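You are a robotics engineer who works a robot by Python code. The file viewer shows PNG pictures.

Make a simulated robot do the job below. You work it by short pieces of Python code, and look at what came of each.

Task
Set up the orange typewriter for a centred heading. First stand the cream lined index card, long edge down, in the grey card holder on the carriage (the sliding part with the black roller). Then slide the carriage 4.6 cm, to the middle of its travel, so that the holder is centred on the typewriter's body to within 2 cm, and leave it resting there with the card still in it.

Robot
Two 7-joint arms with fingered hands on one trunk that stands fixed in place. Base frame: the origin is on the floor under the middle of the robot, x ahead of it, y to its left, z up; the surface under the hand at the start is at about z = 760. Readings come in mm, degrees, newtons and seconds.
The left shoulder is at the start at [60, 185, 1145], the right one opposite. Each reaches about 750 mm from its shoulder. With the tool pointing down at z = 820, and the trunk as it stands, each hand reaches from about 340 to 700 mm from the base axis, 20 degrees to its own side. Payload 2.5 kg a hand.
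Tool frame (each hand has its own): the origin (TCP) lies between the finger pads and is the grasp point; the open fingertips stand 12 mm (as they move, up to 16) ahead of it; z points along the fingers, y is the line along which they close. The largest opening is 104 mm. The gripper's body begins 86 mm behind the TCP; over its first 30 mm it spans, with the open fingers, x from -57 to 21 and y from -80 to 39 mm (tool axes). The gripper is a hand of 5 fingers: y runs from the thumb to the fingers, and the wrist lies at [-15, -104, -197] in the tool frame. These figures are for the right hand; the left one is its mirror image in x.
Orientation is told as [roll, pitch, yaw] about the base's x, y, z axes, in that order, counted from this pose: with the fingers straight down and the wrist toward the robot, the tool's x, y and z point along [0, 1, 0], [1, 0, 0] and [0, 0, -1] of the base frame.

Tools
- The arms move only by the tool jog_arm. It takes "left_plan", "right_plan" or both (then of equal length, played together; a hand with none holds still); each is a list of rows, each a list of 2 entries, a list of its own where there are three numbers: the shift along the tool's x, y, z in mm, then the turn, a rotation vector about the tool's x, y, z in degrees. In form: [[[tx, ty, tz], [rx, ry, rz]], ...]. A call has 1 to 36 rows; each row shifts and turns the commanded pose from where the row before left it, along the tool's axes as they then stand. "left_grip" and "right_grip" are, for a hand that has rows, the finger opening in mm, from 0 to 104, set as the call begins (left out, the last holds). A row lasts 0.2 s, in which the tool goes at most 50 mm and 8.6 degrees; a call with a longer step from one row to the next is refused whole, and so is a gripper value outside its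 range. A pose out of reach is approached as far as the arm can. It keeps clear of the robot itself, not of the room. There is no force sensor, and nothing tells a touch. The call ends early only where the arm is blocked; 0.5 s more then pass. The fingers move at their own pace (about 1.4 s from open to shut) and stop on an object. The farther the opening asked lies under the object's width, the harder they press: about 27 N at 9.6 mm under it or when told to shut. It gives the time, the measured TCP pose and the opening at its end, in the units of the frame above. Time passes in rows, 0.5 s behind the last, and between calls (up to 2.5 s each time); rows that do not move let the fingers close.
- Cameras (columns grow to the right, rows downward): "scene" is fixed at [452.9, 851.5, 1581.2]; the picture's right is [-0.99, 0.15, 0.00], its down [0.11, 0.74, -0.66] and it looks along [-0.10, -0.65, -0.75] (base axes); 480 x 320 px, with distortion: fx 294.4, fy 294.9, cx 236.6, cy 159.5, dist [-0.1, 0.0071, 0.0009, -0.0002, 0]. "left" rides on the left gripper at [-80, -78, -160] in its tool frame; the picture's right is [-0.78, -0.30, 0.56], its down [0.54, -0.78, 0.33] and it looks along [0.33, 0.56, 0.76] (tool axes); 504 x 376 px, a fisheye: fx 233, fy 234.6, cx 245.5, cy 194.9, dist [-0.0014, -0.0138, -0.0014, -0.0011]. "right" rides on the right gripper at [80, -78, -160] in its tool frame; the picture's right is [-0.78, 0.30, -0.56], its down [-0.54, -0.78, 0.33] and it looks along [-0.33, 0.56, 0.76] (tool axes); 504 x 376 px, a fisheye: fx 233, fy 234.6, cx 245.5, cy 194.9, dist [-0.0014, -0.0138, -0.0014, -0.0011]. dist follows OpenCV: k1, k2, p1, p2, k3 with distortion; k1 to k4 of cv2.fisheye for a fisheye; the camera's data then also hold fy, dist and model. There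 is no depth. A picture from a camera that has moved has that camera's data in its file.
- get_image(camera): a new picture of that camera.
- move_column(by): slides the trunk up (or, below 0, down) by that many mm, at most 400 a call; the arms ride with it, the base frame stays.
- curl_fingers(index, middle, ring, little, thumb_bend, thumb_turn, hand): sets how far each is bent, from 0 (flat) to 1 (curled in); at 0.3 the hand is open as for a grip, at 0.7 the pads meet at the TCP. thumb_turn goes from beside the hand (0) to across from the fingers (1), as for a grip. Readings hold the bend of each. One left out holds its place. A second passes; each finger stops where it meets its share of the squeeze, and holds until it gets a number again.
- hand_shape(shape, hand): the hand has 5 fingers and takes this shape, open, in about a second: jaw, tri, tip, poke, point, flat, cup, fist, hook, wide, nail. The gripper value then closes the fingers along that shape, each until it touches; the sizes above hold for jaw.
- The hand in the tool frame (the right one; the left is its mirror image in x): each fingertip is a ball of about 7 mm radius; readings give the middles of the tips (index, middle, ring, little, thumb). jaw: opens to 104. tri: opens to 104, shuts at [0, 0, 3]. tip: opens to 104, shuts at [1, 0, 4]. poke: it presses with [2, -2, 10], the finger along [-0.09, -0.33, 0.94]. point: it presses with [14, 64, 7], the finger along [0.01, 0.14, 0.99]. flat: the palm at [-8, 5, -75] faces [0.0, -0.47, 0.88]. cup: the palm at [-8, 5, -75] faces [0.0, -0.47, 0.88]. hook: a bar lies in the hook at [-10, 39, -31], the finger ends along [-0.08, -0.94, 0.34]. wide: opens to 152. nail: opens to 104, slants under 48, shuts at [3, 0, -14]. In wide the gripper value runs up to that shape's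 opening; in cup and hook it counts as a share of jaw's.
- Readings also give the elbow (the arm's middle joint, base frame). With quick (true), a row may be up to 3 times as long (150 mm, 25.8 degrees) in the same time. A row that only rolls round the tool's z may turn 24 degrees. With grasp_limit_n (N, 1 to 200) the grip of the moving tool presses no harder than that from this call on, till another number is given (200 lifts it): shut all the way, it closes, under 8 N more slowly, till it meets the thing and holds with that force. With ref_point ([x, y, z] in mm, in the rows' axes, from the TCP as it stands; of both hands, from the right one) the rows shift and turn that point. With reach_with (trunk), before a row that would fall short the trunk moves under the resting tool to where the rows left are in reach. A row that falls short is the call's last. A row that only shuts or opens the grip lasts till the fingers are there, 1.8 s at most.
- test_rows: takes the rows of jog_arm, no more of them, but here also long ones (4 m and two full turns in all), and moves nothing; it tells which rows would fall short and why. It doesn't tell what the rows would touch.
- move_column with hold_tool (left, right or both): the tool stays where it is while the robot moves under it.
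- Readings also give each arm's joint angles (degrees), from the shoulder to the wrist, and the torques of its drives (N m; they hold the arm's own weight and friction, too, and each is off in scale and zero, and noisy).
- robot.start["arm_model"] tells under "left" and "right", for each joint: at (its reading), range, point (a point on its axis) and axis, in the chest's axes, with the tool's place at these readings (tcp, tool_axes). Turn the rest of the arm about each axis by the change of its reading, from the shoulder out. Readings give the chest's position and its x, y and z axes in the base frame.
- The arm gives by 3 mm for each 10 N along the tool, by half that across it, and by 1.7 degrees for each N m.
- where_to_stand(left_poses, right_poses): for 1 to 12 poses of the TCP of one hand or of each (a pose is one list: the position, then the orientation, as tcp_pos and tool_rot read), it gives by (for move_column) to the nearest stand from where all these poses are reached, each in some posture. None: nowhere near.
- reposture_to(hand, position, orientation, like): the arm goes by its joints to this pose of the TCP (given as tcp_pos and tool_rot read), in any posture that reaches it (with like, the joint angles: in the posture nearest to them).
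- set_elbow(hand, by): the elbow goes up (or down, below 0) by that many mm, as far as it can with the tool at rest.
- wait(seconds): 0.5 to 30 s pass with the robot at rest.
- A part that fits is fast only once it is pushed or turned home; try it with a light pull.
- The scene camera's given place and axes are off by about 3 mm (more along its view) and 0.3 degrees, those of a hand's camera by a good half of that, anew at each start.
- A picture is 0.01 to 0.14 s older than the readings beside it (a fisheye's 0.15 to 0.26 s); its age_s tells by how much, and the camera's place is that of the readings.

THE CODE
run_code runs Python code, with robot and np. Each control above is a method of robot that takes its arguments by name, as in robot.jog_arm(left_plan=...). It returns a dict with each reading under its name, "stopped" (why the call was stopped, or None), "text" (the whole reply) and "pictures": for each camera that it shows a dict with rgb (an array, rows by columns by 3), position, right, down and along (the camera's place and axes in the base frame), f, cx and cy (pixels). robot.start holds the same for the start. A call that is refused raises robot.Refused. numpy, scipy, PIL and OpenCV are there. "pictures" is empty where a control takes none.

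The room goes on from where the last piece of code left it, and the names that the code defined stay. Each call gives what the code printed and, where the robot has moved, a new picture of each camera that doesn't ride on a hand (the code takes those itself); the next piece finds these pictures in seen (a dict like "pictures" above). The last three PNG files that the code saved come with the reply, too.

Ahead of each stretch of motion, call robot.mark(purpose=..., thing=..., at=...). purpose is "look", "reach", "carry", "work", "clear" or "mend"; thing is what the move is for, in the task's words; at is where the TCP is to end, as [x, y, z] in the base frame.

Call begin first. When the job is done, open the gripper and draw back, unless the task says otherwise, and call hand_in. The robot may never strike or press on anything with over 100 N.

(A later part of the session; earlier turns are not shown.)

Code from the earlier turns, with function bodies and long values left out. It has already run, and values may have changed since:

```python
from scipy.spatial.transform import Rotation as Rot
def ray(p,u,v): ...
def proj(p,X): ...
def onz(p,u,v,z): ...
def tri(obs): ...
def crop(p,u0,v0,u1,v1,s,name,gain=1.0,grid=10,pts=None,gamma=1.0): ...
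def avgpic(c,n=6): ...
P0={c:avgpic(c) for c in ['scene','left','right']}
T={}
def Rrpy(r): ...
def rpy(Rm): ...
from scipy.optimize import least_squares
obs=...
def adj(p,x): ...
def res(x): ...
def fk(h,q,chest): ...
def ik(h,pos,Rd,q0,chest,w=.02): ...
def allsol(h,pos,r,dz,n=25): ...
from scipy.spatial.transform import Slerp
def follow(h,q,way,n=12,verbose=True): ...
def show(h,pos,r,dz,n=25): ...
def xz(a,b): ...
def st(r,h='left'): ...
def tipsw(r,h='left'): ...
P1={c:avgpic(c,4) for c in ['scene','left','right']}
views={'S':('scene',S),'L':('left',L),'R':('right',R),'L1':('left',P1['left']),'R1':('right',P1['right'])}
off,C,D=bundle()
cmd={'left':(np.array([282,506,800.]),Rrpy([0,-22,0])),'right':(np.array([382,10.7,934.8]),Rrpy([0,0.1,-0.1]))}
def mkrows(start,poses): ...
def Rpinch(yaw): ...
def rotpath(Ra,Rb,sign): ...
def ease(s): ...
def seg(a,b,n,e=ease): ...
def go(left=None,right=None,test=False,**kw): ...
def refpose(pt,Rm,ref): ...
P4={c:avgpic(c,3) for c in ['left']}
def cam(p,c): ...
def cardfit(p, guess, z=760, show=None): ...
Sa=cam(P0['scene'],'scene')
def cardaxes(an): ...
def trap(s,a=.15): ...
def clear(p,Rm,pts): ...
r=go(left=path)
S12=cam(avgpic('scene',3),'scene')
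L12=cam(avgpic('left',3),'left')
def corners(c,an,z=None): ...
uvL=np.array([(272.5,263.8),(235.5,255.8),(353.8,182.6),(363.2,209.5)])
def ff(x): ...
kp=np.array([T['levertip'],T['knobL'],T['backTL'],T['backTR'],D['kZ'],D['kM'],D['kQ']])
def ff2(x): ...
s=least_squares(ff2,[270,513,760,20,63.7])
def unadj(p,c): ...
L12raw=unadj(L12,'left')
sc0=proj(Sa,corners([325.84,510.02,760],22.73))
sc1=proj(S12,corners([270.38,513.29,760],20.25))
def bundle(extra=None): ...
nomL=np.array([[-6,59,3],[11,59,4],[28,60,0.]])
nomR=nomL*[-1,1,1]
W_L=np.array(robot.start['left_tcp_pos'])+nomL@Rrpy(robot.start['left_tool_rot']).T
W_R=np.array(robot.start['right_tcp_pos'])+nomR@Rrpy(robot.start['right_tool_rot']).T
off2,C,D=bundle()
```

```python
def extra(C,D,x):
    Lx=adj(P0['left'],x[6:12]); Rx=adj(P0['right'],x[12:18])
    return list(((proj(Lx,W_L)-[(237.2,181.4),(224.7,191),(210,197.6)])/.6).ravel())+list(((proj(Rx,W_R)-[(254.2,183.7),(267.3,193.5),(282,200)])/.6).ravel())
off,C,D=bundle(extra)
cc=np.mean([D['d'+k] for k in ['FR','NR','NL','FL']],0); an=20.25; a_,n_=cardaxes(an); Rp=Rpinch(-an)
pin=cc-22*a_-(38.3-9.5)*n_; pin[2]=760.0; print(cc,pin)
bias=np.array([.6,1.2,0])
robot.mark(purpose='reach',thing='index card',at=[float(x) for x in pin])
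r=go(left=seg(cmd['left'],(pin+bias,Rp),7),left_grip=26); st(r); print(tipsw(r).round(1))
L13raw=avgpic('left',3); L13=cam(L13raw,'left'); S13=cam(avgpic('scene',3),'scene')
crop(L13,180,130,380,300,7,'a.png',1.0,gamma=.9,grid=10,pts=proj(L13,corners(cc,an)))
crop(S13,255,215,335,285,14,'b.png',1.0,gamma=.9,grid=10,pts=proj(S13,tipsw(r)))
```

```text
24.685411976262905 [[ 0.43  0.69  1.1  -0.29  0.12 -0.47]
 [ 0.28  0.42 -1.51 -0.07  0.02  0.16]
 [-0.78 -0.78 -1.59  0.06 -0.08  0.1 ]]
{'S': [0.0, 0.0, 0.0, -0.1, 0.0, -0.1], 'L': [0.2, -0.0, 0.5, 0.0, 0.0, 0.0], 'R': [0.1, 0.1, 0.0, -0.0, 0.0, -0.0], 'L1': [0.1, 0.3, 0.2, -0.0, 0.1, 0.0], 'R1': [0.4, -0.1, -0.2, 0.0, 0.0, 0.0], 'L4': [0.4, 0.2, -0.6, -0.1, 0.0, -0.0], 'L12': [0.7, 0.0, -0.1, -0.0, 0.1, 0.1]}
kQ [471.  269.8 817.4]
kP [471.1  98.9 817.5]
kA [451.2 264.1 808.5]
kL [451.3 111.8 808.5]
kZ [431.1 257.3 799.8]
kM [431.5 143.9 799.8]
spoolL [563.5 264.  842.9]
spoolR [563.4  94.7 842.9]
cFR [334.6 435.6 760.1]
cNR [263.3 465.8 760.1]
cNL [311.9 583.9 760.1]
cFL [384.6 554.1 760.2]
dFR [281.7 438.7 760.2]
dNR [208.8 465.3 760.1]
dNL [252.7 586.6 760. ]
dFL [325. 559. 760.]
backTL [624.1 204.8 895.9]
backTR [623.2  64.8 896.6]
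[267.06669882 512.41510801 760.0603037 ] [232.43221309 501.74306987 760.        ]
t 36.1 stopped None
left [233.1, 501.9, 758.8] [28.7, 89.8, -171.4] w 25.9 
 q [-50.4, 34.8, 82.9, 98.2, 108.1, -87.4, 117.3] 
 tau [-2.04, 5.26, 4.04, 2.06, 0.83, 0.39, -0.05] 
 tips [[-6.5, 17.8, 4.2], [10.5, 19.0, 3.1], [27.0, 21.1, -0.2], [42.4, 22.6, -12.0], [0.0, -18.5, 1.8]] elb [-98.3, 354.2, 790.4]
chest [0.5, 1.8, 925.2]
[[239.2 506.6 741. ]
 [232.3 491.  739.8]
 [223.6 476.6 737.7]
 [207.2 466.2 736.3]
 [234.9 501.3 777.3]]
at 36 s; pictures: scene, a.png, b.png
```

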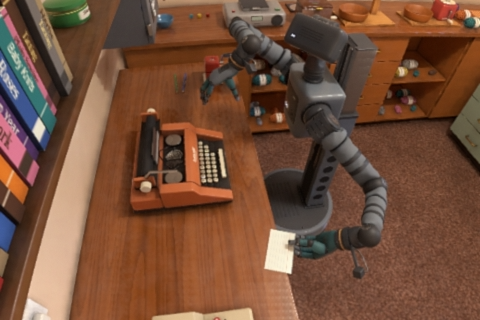

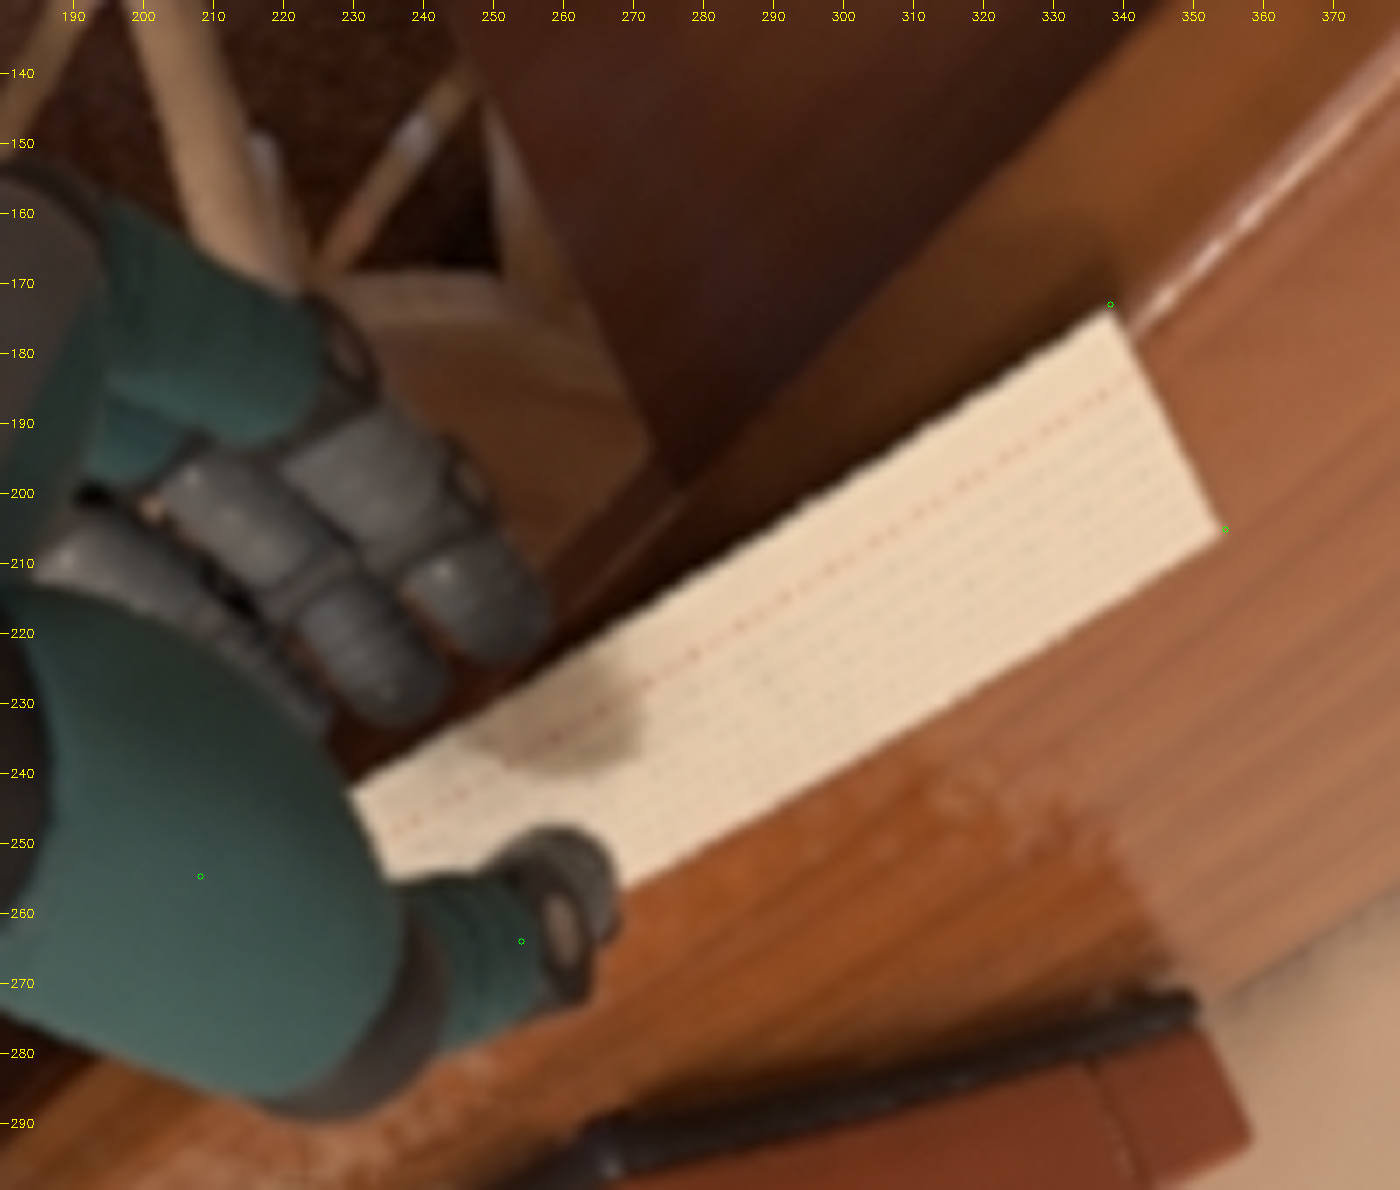

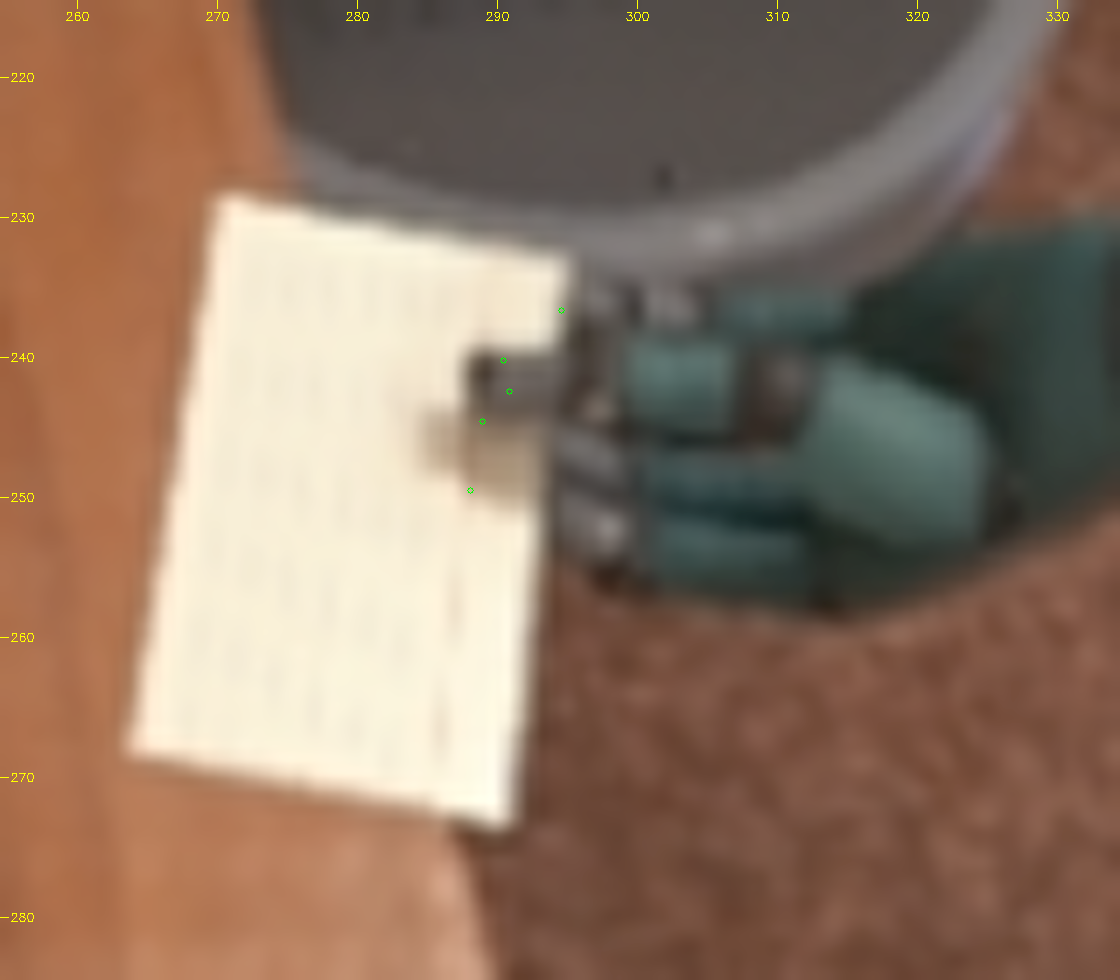

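```python
pp=cmd['left'][0]+[0,0,2.2]
r=go(left=[(pp,Rp)]*6,left_grip=0,grasp_limit_n=10); st(r); print(r['left_bend'])
L14=cam(avgpic('left',3),'left'); S14=cam(avgpic('scene',3),'scene')
crop(L14,180,130,380,300,7,'a.png',1.0,gamma=.9,grid=10,pts=proj(L14,corners(cc,an)))
crop(S14,255,215,335,285,14,'b.png',1.0,gamma=.9,grid=10,pts=proj(S14,tipsw(r)))
```

```text
t 37.8 stopped None
left [233.9, 501.9, 762.0] [17.6, 89.7, 177.5] w 0.3 
 q [-50.5, 35.0, 83.2, 98.3, 108.2, -87.5, 117.7] 
 tau [-1.92, 5.48, 4.03, 1.83, 0.72, 0.38, -0.01] 
 tips [[-6.1, 4.3, 4.4], [10.8, 4.1, 3.2], [28.0, 2.9, 1.1], [42.4, 2.3, -12.5], [0.8, -7.3, 3.5]] elb [-101.2, 355.4, 789.2]
chest [0.5, 1.8, 925.2]
[0.7, 0.71, 0.71, 0.72, 0.7, 1.0]
at 38 s; pictures: scene, a.png, b.png
```

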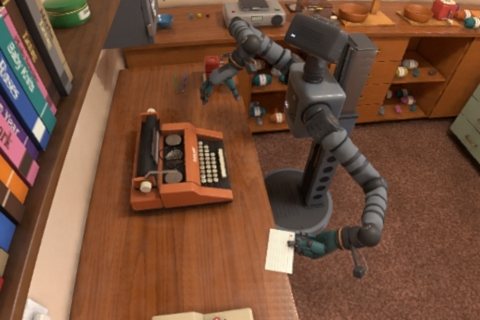

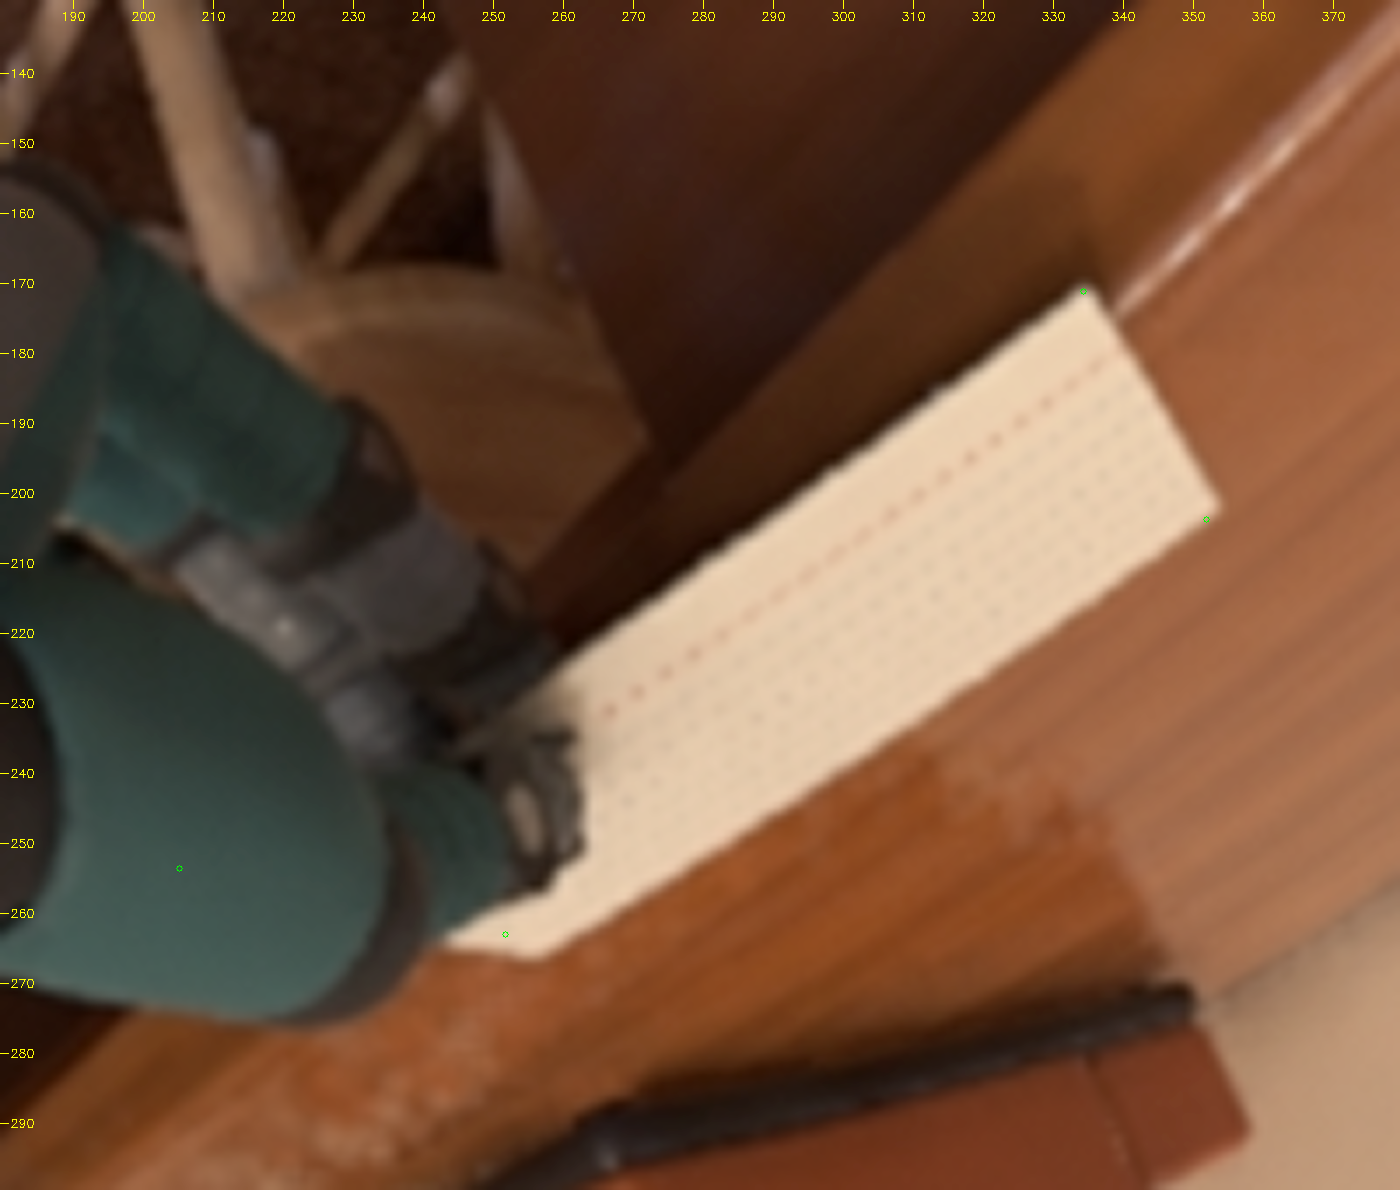

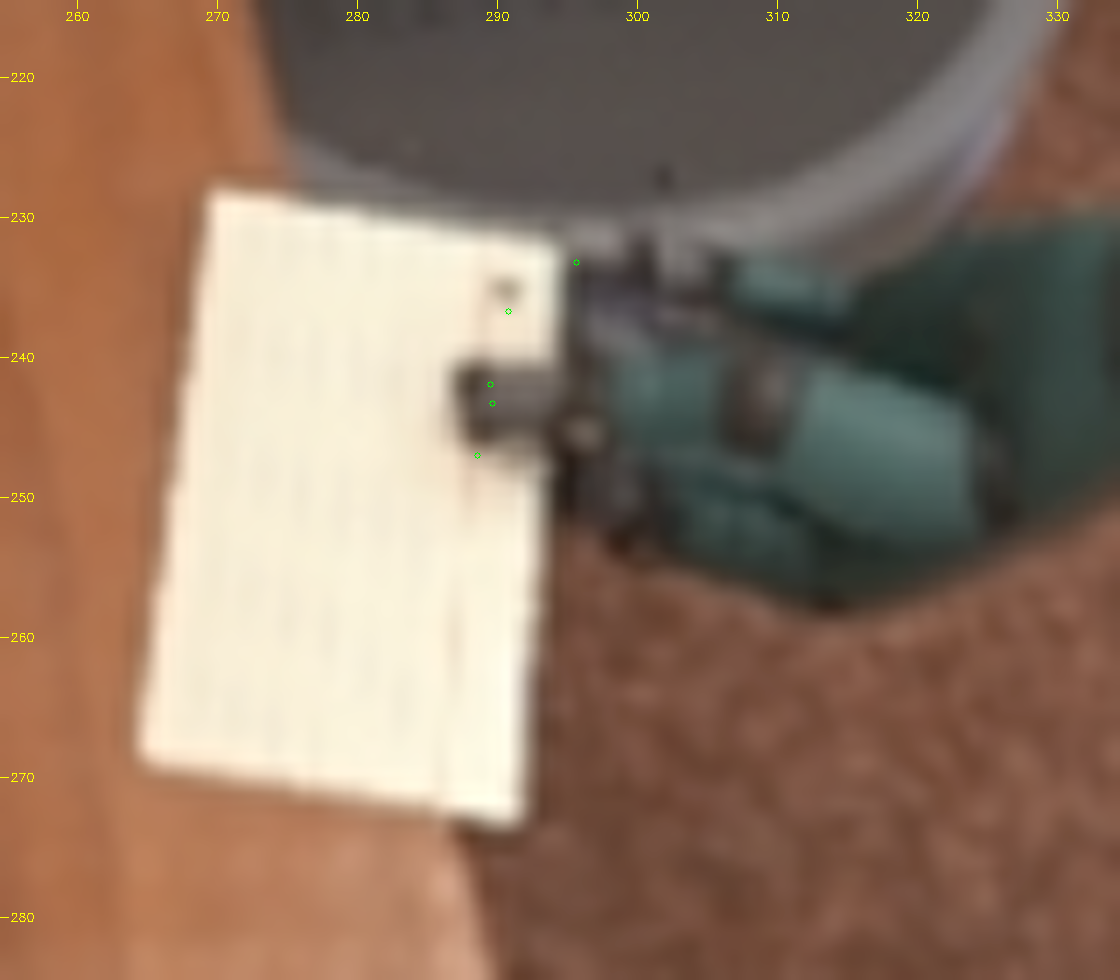

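```python
robot.mark(purpose='carry',thing='index card',at=[620,156,915])
r=robot.move_column(by=150); st(r,'both'); r15=r
for h in cmd: cmd[h]=(cmd[h][0]+[0,0,150],cmd[h][1])
L15raw=avgpic('left',3); L15=cam(L15raw,'left'); S15=cam(avgpic('scene',3),'scene')
crop(L15,200,140,380,290,8,'a.png',1.0,gamma=.9,grid=10)
crop(S15,255,200,335,280,14,'b.png',1.0,gamma=.9,grid=10,pts=proj(S15,tipsw(r)))
```

```text
t 40.2 stopped None
left [234.1, 502.8, 910.9] [35.2, 89.7, -164.9] w 0.3 
 q [-49.4, 35.0, 83.6, 98.2, 107.5, -88.6, 118.0] 
 tau [-2.32, 5.26, 4.22, 2.33, 0.93, 0.35, -0.02] 
 tips [[-6.1, 4.3, 4.4], [10.8, 4.1, 3.2], [27.1, 1.4, 0.3], [42.4, 2.3, -12.5], [0.8, -7.3, 3.5]] elb [-94.7, 356.4, 940.4]
right [381.6, 10.7, 1083.8] [-0.1, 0.2, -0.1] w 103.7 
 q [123.1, 19.0, -78.0, 105.7, -90.6, 101.3, -93.8] 
 tau [8.42, 0.79, 3.47, -2.55, -0.64, 0.06, -0.01] 
 tips [[6.1, 58.2, 2.3], [-11.0, 58.7, 3.8], [-28.0, 59.0, 0.1], [-42.3, 57.3, -18.3], [-0.1, -59.0, 1.8]] elb [277.0, -252.7, 1220.7]
chest [1.7, 1.7, 1073.6]
at 40 s; pictures: scene, a.png, b.png
```

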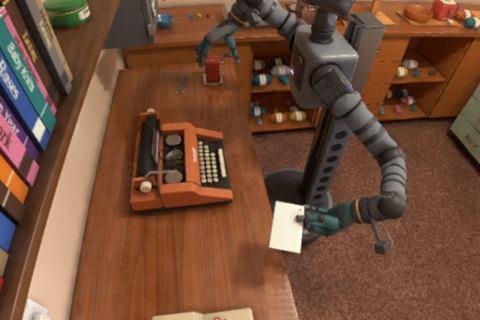

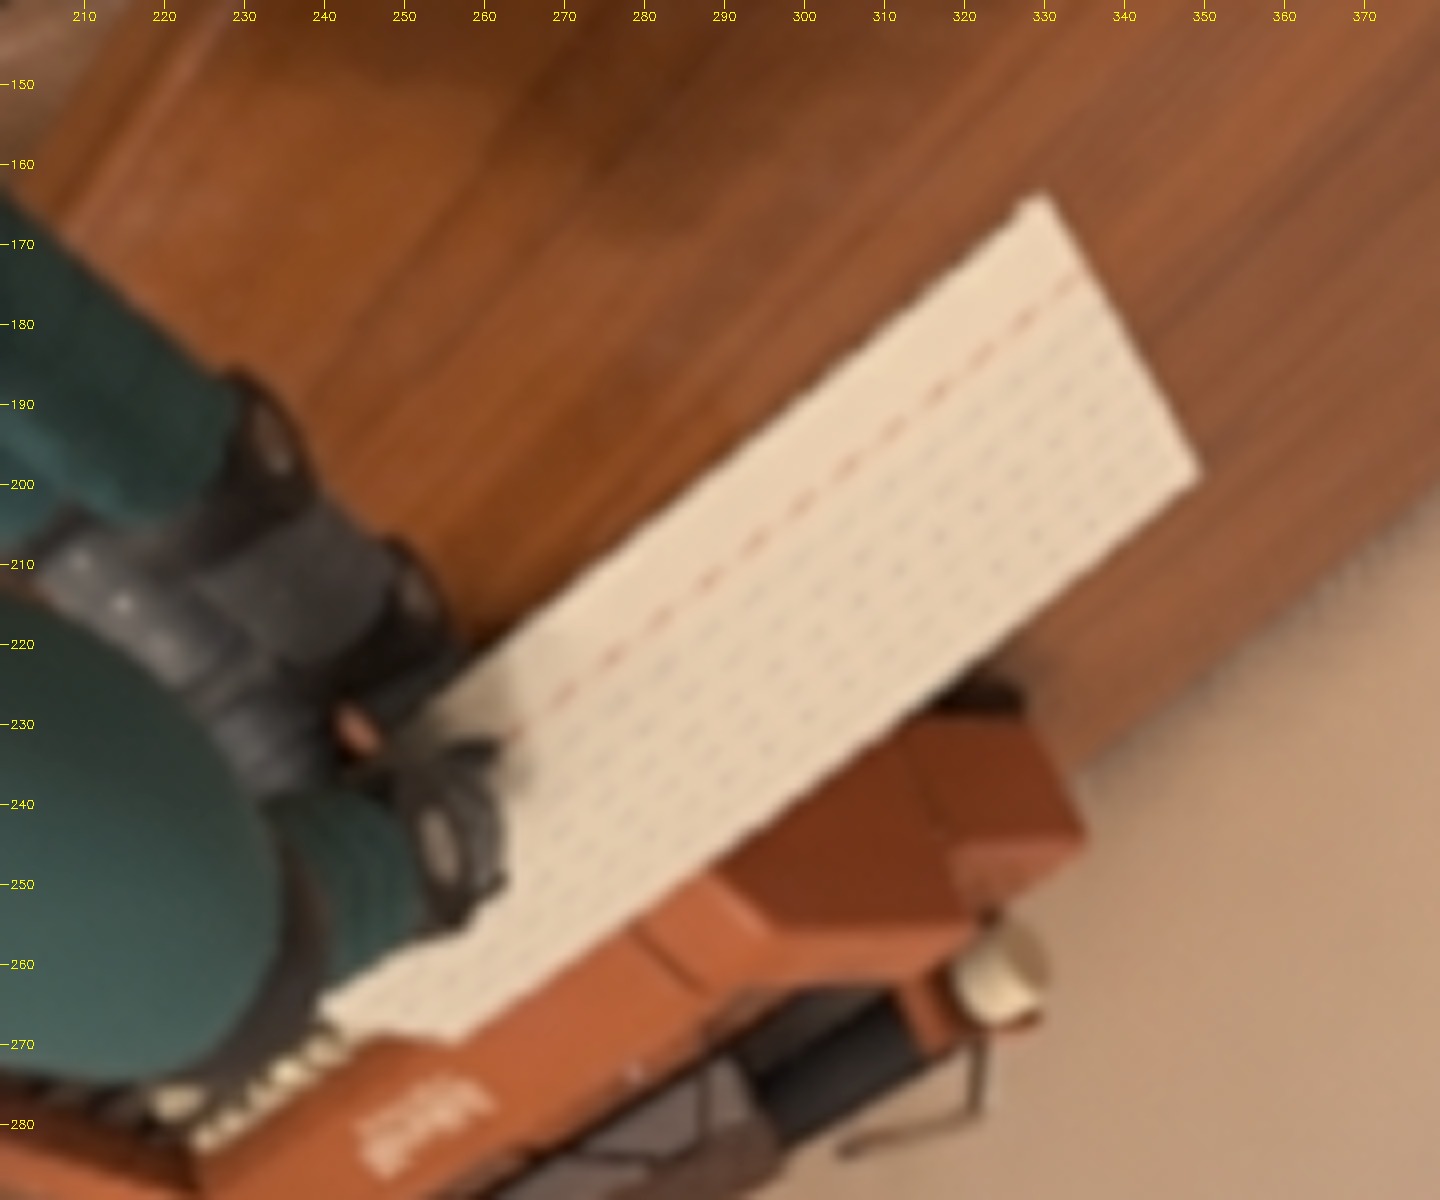

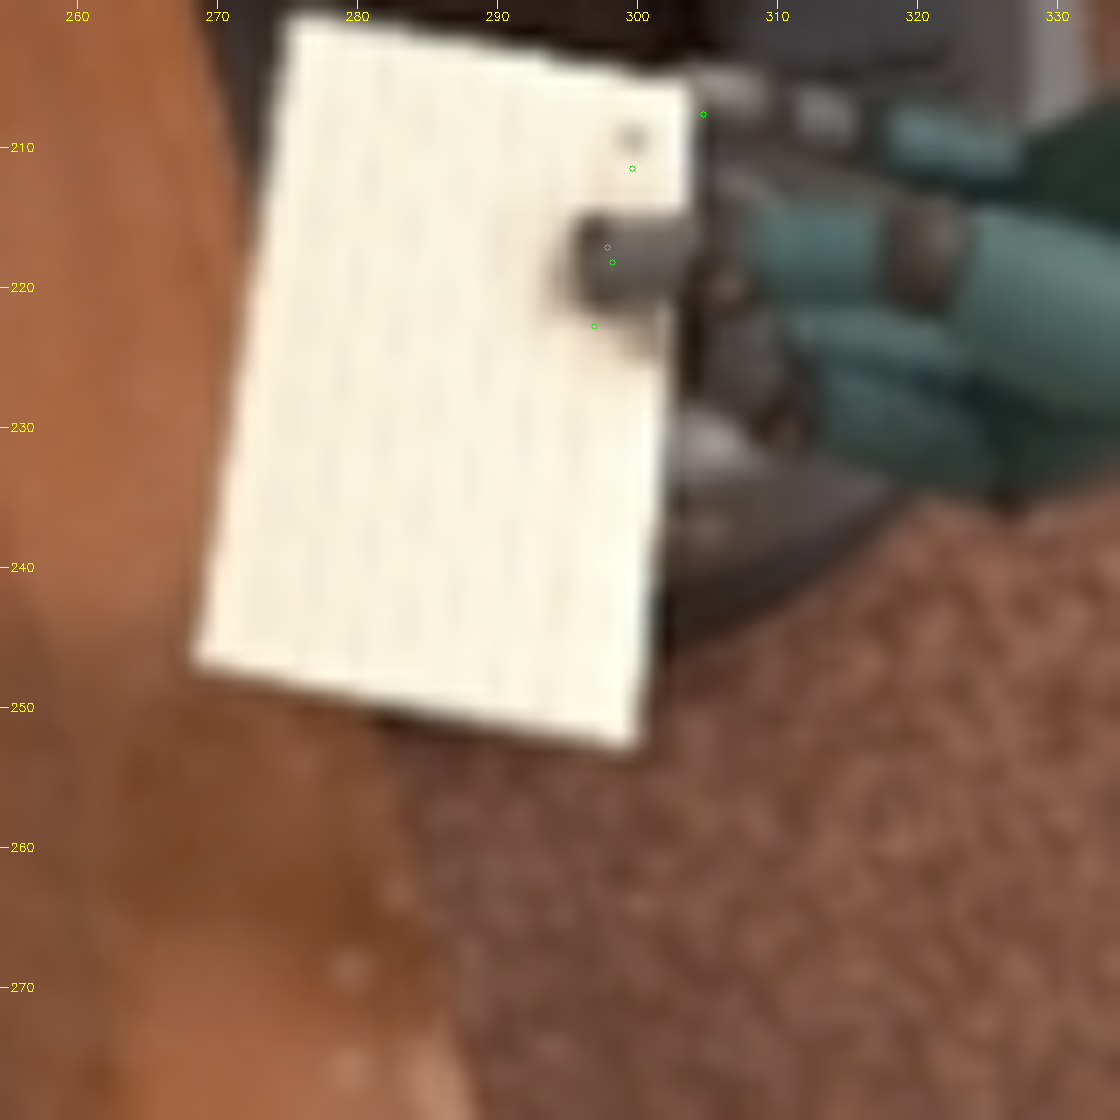

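```python
CW,CH=63.7,38.2
# card frame: x long (tool x), y normal (tool y), z short (tool z, toward the free edge); order FR,NR,NL,FL
CK=np.array([[CW,0,CH],[CW,0,-CH],[-CW,0,-CH],[-CW,0,CH]])
def pose(r,h='left'): return np.array(r[h+'_tcp_pos']),Rrpy(r[h+'_tool_rot'])
def cardW(x,ps,pts=CK): return ps[0]+(x[:3]+pts@Rot.from_rotvec(np.radians(x[3:6])).as_matrix().T)@ps[1].T
ps=pose(r15)
uL={0:(256,269.9),2:(329.3,162.8),3:(349.8,198.8)}; uS={0:(275.0,200.2),1:(304,205.3),2:(299.8,253.1),3:(268.1,247.0)}
def fc(x):
    W=cardW(x,ps)
    dS=np.array([proj(S15,W[k])[0]-uS[k] for k in uS])
    return np.r_[np.ravel([proj(L15,W[k])[0]-uL[k] for k in uL])/.3,((dS-dS.mean(0))/.3).ravel(),dS.mean(0)/.5]
s=least_squares(fc,[-22,0,28,0,0,0]); xc=s.x; print(xc.round(2),s.fun.round(1)); print(cardW(xc,(np.zeros(3),np.eye(3))).round(1))
crop(P1['right'],150,25,265,120,12,'a.png',2.2,gamma=.8,grid=10)
R15raw=avgpic('right',6)
crop(R15raw,135,85,225,165,15,'b.png',2.6,gamma=.8,grid=10)
S15raw=avgpic('scene',10)
crop(S15raw,138,118,168,172,24,'c.png',1.6,gamma=.8,grid=5)
```

```text
[-21.43   1.34  26.33   2.21  -0.1   -7.13] [ 1.  -0.1 -0.2  0.5 -0.4 -0.3  1.3  0.6 -0.6  1.5 -1.6 -1.   0.9 -1.1  2.4  1. ]
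[[ 41.6  -8.   64.5]
 [ 41.9  -5.1 -11.9]
 [-84.5  10.7 -11.8]
 [-84.8   7.8  64.5]]
at 40 s; pictures: a.png, b.png, c.png
```

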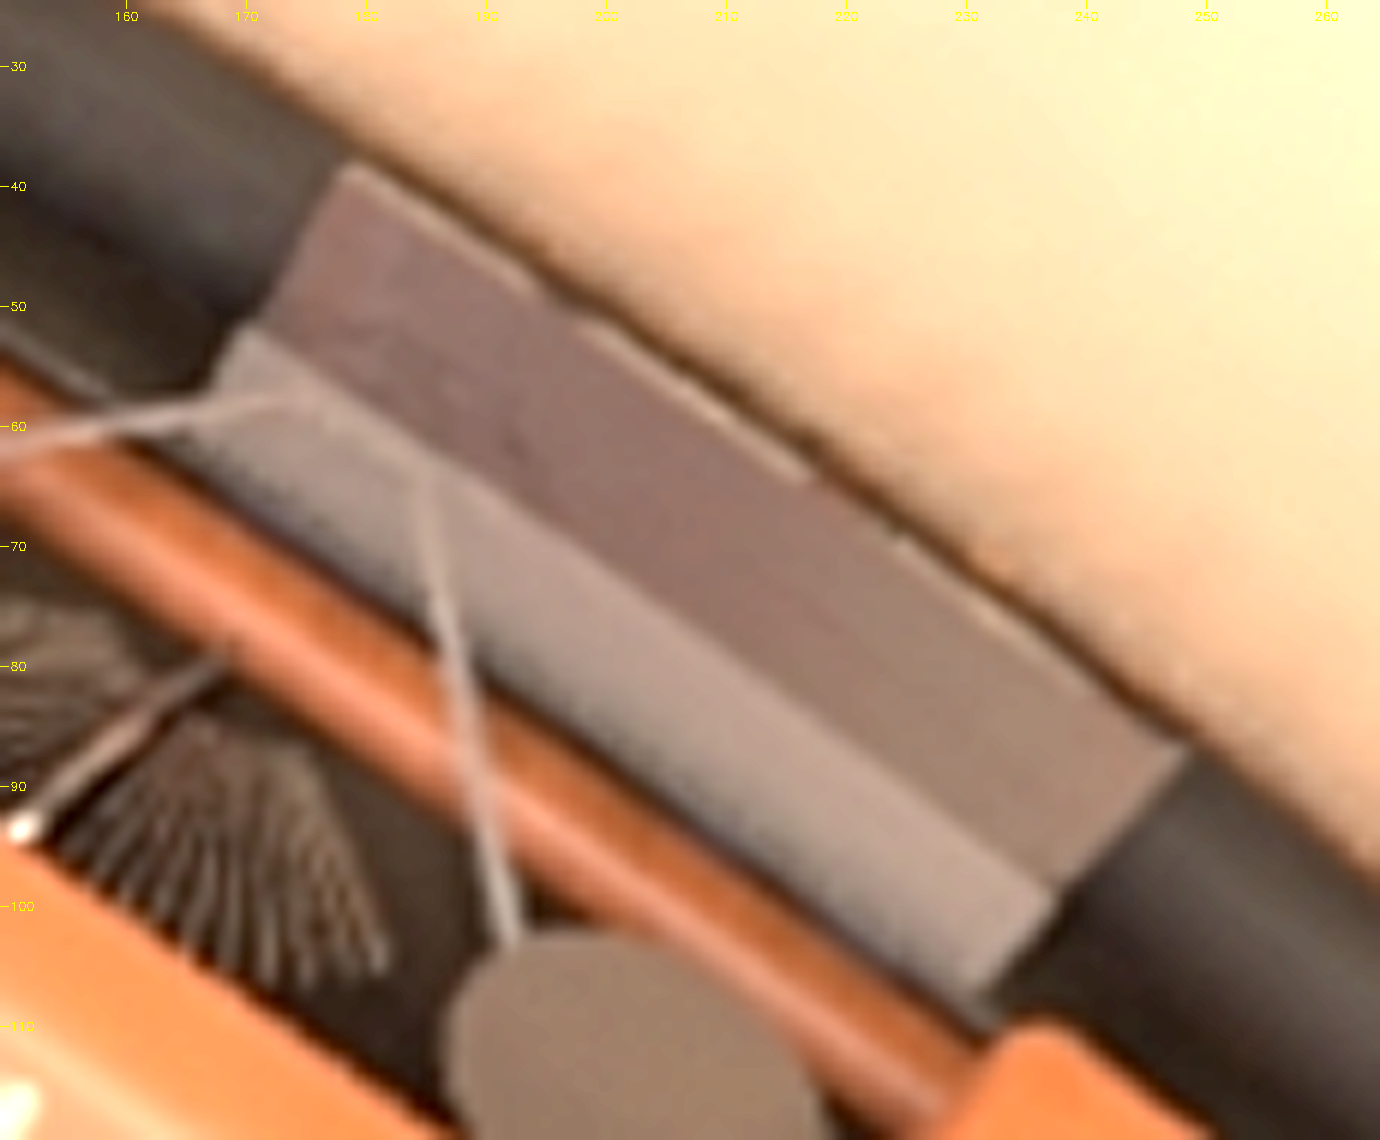

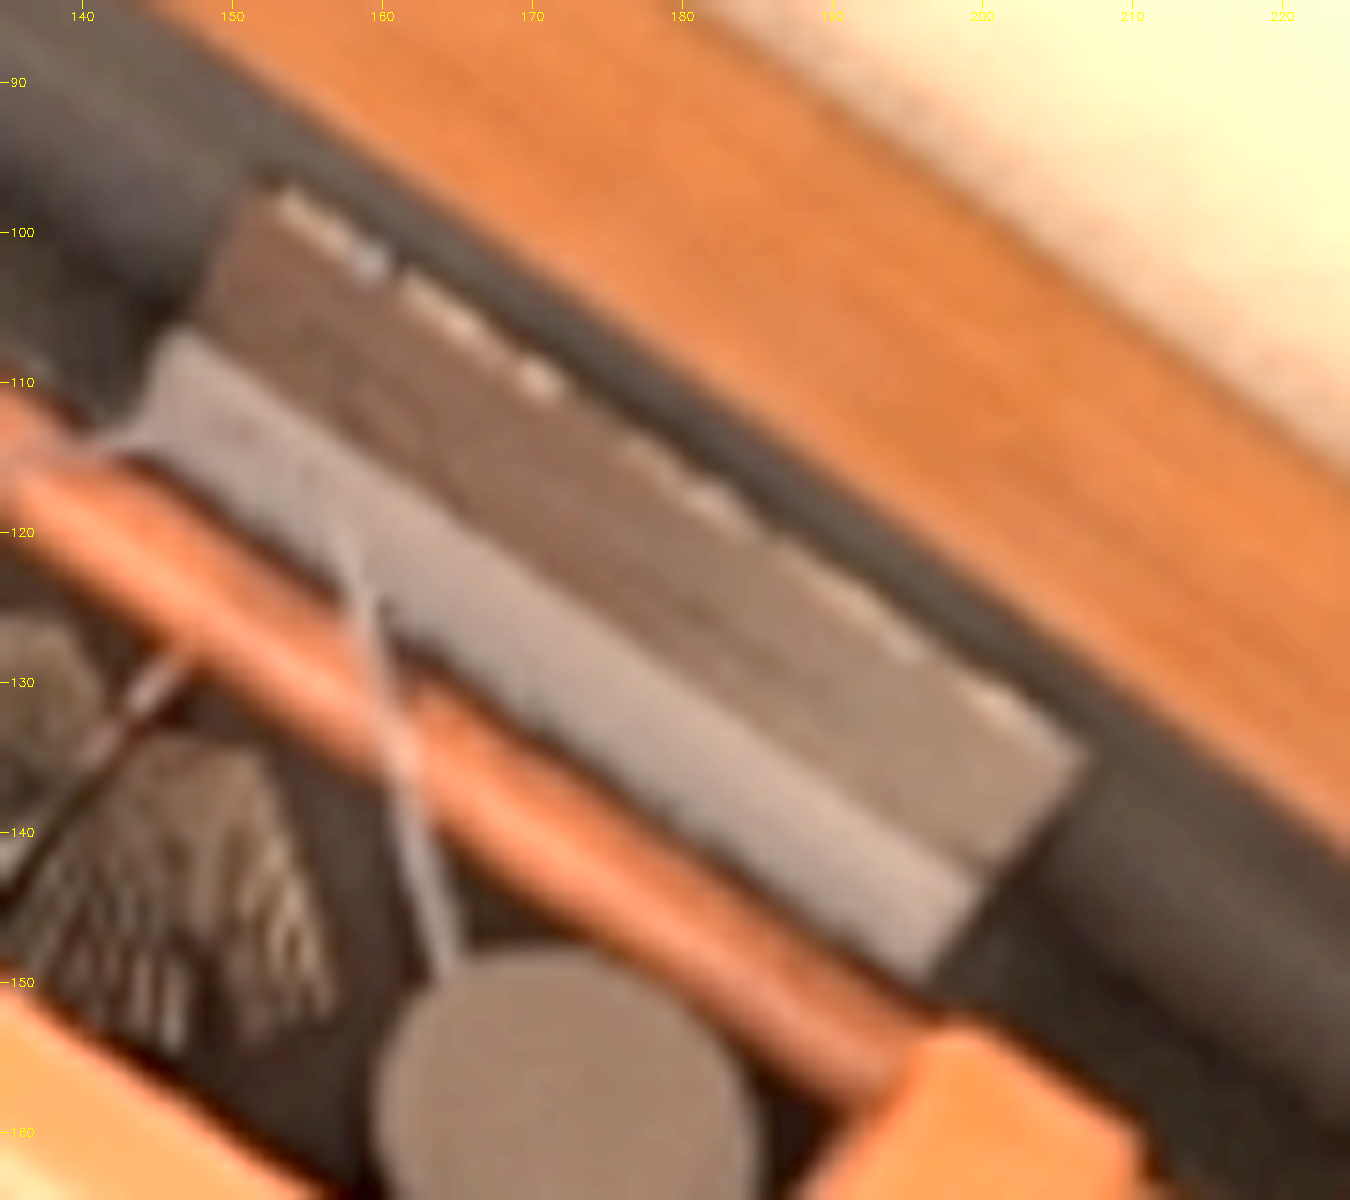

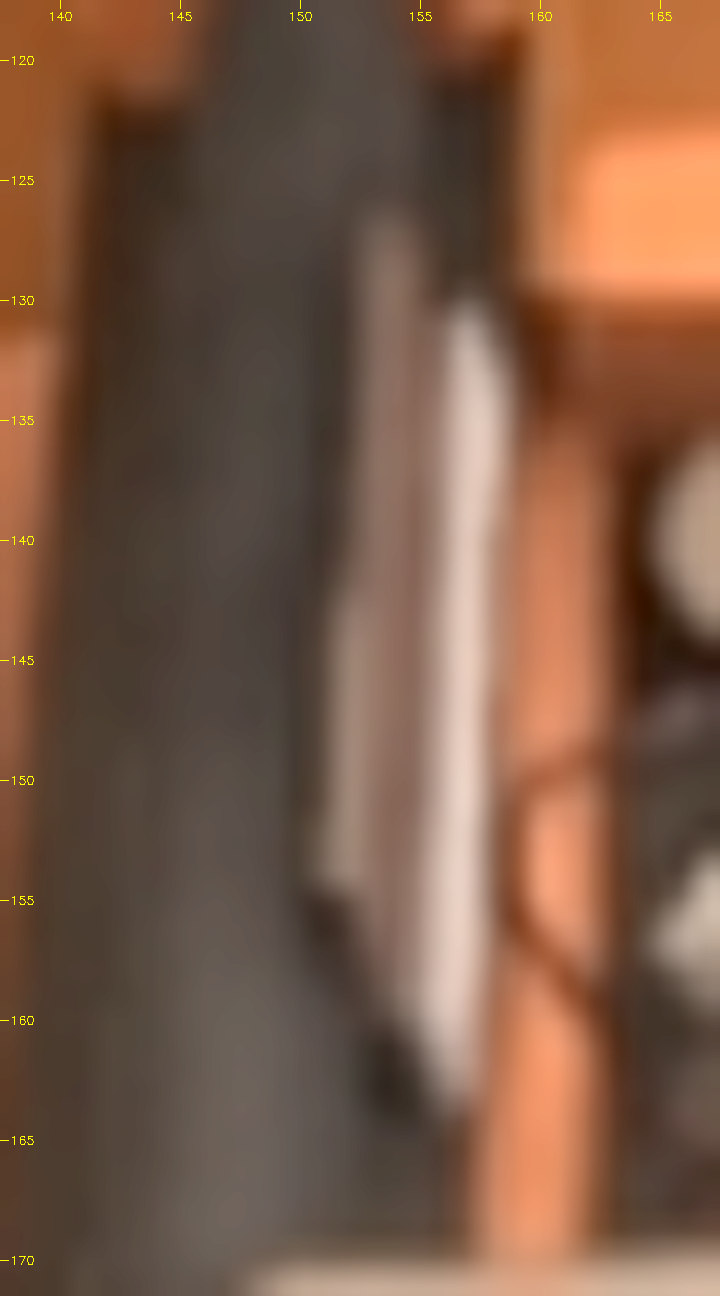

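```python
R0=Rrpy([0,0,0])
def toolfor(xc,bottom_mid,tilt=0):
    # tool pose that puts the card's lower edge's middle at bottom_mid; tilt>0 leans the top away from the robot
    Rcw=Rrpy([0,tilt,0]); Rt=Rcw@Rot.from_rotvec(np.radians(xc[3:6])).as_matrix().T
    c=np.array(bottom_mid,float)-Rcw@[0,0,CH]
    return c-Rt@xc[:3],Rt
goal=toolfor(xc,[613,134.8,915]); print(goal[0],rpy(goal[1]))
g,ang,ax=rotpath(cmd['left'][1],goal[1],1); print(ang,ax)
N=26; p0=cmd['left'][0]
ctrl=np.array([p0,[400,480,990],[585,330,1075],goal[0]])
def bez(c,s): return (1-s)**3*c[0]+3*s*(1-s)**2*c[1]+3*s*s*(1-s)*c[2]+s**3*c[3]
pl=[(bez(ctrl,trap(i/N,.25)),g(trap(min(1,i/(N-2)),.15))) for i in range(1,N+1)]
print([ (p.round(0).tolist(),int(cardW(xc,(p,Rm))[:,2].min())) for p,Rm in pl[::2]])
Rr=Rrpy([0,-10,30]); gr=np.array([640,-92,905.])
cr=np.array([cmd['right'][0],[470,-50,1060],[620,-100,980],gr]); slr=Slerp([0,1],Rot.from_matrix([cmd['right'][1],Rr]))
pr=[(bez(cr,trap(min(1,i/20),.25)),slr(min(1,trap(min(1,i/20),.25))).as_matrix()) for i in range(1,N+1)]
print(max(np.linalg.norm(x[1]) for x in mkrows(cmd['left'],pl)),max(np.linalg.norm(x[0]) for x in mkrows(cmd['left'],pl)))
ins=toolfor(xc,[619,134.8,850])
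print(go(left=pl+[ins],right=pr+[(np.array([640,-66,872.]),Rr)],test=True))
print(go(right=pr+[(np.array([640,-66,872.]),Rr),(np.array([640,-10,872.]),Rr)],test=True))
```

```text
[613.31118179 156.24346963 979.54949616] [ 0.24068174 -2.19791567 -7.13458767]
171.08224139573386 [-0.08404594  0.69113476  0.71782242]
[([235.0, 503.0, 913.0], 903), ([251.0, 500.0, 921.0], 920), ([283.0, 493.0, 935.0], 923), ([330.0, 476.0, 957.0], 930), ([381.0, 452.0, 978.0], 938), ([430.0, 422.0, 997.0], 943), ([475.0, 386.0, 1011.0], 947), ([516.0, 346.0, 1020.0], 948), ([552.0, 301.0, 1022.0], 947), ([581.0, 253.0, 1016.0], 942), ([601.0, 207.0, 1003.0], 933), ([610.0, 175.0, 989.0], 923), ([613.0, 158.0, 981.0], 916)]
8.38638438214386 30.20510375096439
left hand would fall short: row 25, 26, 27 (row 25: joint 1, 2 at its end (1 is at the shoulder); short by 6.0 mm and 0.0 degrees; another posture of the arm reaches the last pose; with reach_with the robot looks for a place from which the rows are in reach)
right hand would fall short: row 20 (row 20: joint 7 at its end (1 is at the shoulder); short by 4.0 mm and 1.0 degrees; another posture of the arm reaches the last pose; with reach_with the robot looks for a place from which the rows are in reach)
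left fingertips at the last pose, as now bent (base frame): [[622.0, 148.0, 910.0], [624.0, 165.0, 911.0], [623.0, 181.0, 913.0], [626.0, 197.0, 926.0], [612.0, 156.0, 911.0]]
right fingertips at the last pose, as now bent (base frame): [[686.0, -32.0, 880.0], [696.0, -46.0, 879.0], [704.0, -61.0, 883.0], [707.0, -77.0, 902.0], [590.0, -95.0, 861.0]]
right hand would fall short: row 20 (row 20: joint 7 at its end (1 is at the shoulder); short by 4.0 mm and 1.0 degrees; another posture of the arm reaches the last pose; with reach_with the robot looks for a place from which the rows are in reach)
right fingertips at the last pose, as now bent (base frame): [[686.0, 24.0, 880.0], [696.0, 10.0, 879.0], [704.0, -5.0, 883.0], [707.0, -21.0, 902.0], [589.0, -39.0, 861.0]]
at 40 s; pictures: scene
```

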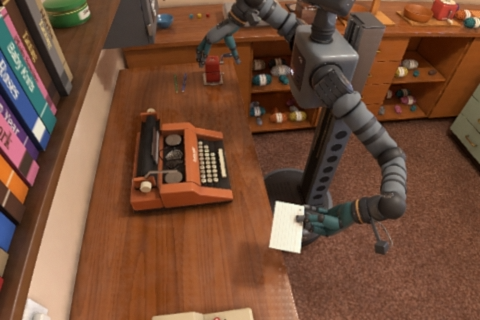

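```python
ch=np.array(r15['chest position']); qL=np.array(r15['left_joint angles']); qR=np.array(r15['right_joint angles'])
def sim(h,q,path,every=3):
    for i,(p,Rm) in enumerate(path):
        q,e=ik(h,p,Rm,q,ch)
        if i%every==0 or i==len(path)-1: print(i,q.round(0),round(e,1),fk(h,q,ch)[2][3].round(0))
    return q
sim('left',qL,pl); sim('right',qR,pr)
def rpath(gr,rr,N=26,n=20):
    cr=np.array([cmd['right'][0],[470,-50,1060],[620,-100,980],gr]); slr=Slerp([0,1],Rot.from_matrix([cmd['right'][1],Rrpy(rr)]))
    return [(bez(cr,trap(min(1,i/n),.25)),slr(min(1,trap(min(1,i/n),.25))).as_matrix()) for i in range(1,N+1)]
for rr in [[0,-10,0],[0,-10,45],[0,-10,60],[0,-25,30],[0,-25,60],[20,-10,0],[20,-20,20]]:
    t=go(right=rpath(gr,rr)+[(np.array([640,-66,872.]),Rrpy(rr)),(np.array([640,-10,872.]),Rrpy(rr))],test=True); print(rr,t.split('\n')[0][:130])
```

```text
0 [-49.  36.  83.  97. 107. -89. 117.] 0.0 [-95. 360. 937.]
3 [-47.  43.  81.  94. 106. -89. 104.] 0.0 [-71. 385. 946.]
6 [-42.  58.  74.  91. 104. -86.  90.] 0.0 [-23. 423. 976.]
9 [-40.  76.  64.  88. 106. -78.  77.] 0.0 [  36.  451. 1033.]
12 [-45.  97.  59.  82. 110. -68.  62.] 0.0 [ 101.  450. 1102.]
15 [-51. 116.  60.  76. 111. -62.  49.] 0.0 [ 169.  420. 1150.]
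18 [-57. 132.  62.  71. 107. -57.  38.] 0.0 [ 227.  372. 1174.]
21 [-60. 145.  61.  69. 101. -53.  30.] 0.0 [ 264.  325. 1182.]
24 [-64. 145.  67.  74.  91. -53.  35.] 12.3 [ 271.  324. 1169.]
25 [-64. 145.  67.  75.  91. -53.  35.] 13.5 [ 271.  324. 1169.]
0 [123.  19. -78. 105. -91. 101. -95.] 0.0 [ 277. -254. 1219.]
3 [ 120.   23.  -80.  105.  -95.   97. -102.] 0.0 [ 279. -275. 1203.]
6 [ 113.   31.  -82.  101. -102.   86. -117.] 0.0 [ 281. -306. 1170.]
9 [ 105.   34.  -84.   92. -106.   73. -133.] 0.0 [ 285. -320. 1137.]
12 [  98.   33.  -85.   79. -105.   61. -150.] 0.0 [ 294. -316. 1107.]
15 [  91.   30.  -84.   67. -101.   51. -167.] 0.0 [ 303. -304. 1080.]
18 [  96.   29. -100.   65.  -90.   39. -170.] 6.0 [ 303. -301. 1096.]
21 [  96.   29. -100.   65.  -90.   39. -170.] 6.6 [ 303. -301. 1096.]
24 [  96.   29. -100.   65.  -90.   39. -170.] 6.6 [ 303. -301. 1096.]
25 [  96.   29. -100.   65.  -90.   39. -170.] 6.6 [ 303. -301. 1096.]
[0, -10, 0] every row is in reach
[0, -10, 45] right hand would fall short: row 14, 15, 16, 17, 18, 19, 20, 21, 22, 23, 24, 25, 26, 27, 28 (row 14: joint 7 at its end (1 is at t
[0, -10, 60] right hand would fall short: row 12, 13, 14, 15, 16, 17, 18, 19, 20, 21, 22, 23, 24, 25, 26, 27, 28 (row 12: joint 7 at its end (1
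[0, -25, 30] every row is in reach
[0, -25, 60] right hand would fall short: row 13, 14, 15, 16, 17, 18, 19, 20, 21, 22, 23, 24, 25, 26, 27, 28 (row 13: joint 7 at its end (1 is 
[20, -10, 0] every row is in reach
[20, -20, 20] right hand would fall short: row 20, 27 (row 20: joint 7 at its end (1 is at the shoulder); short by 4.0 mm and 1.0 degrees; anoth
at 40 s; pictures: scene
```

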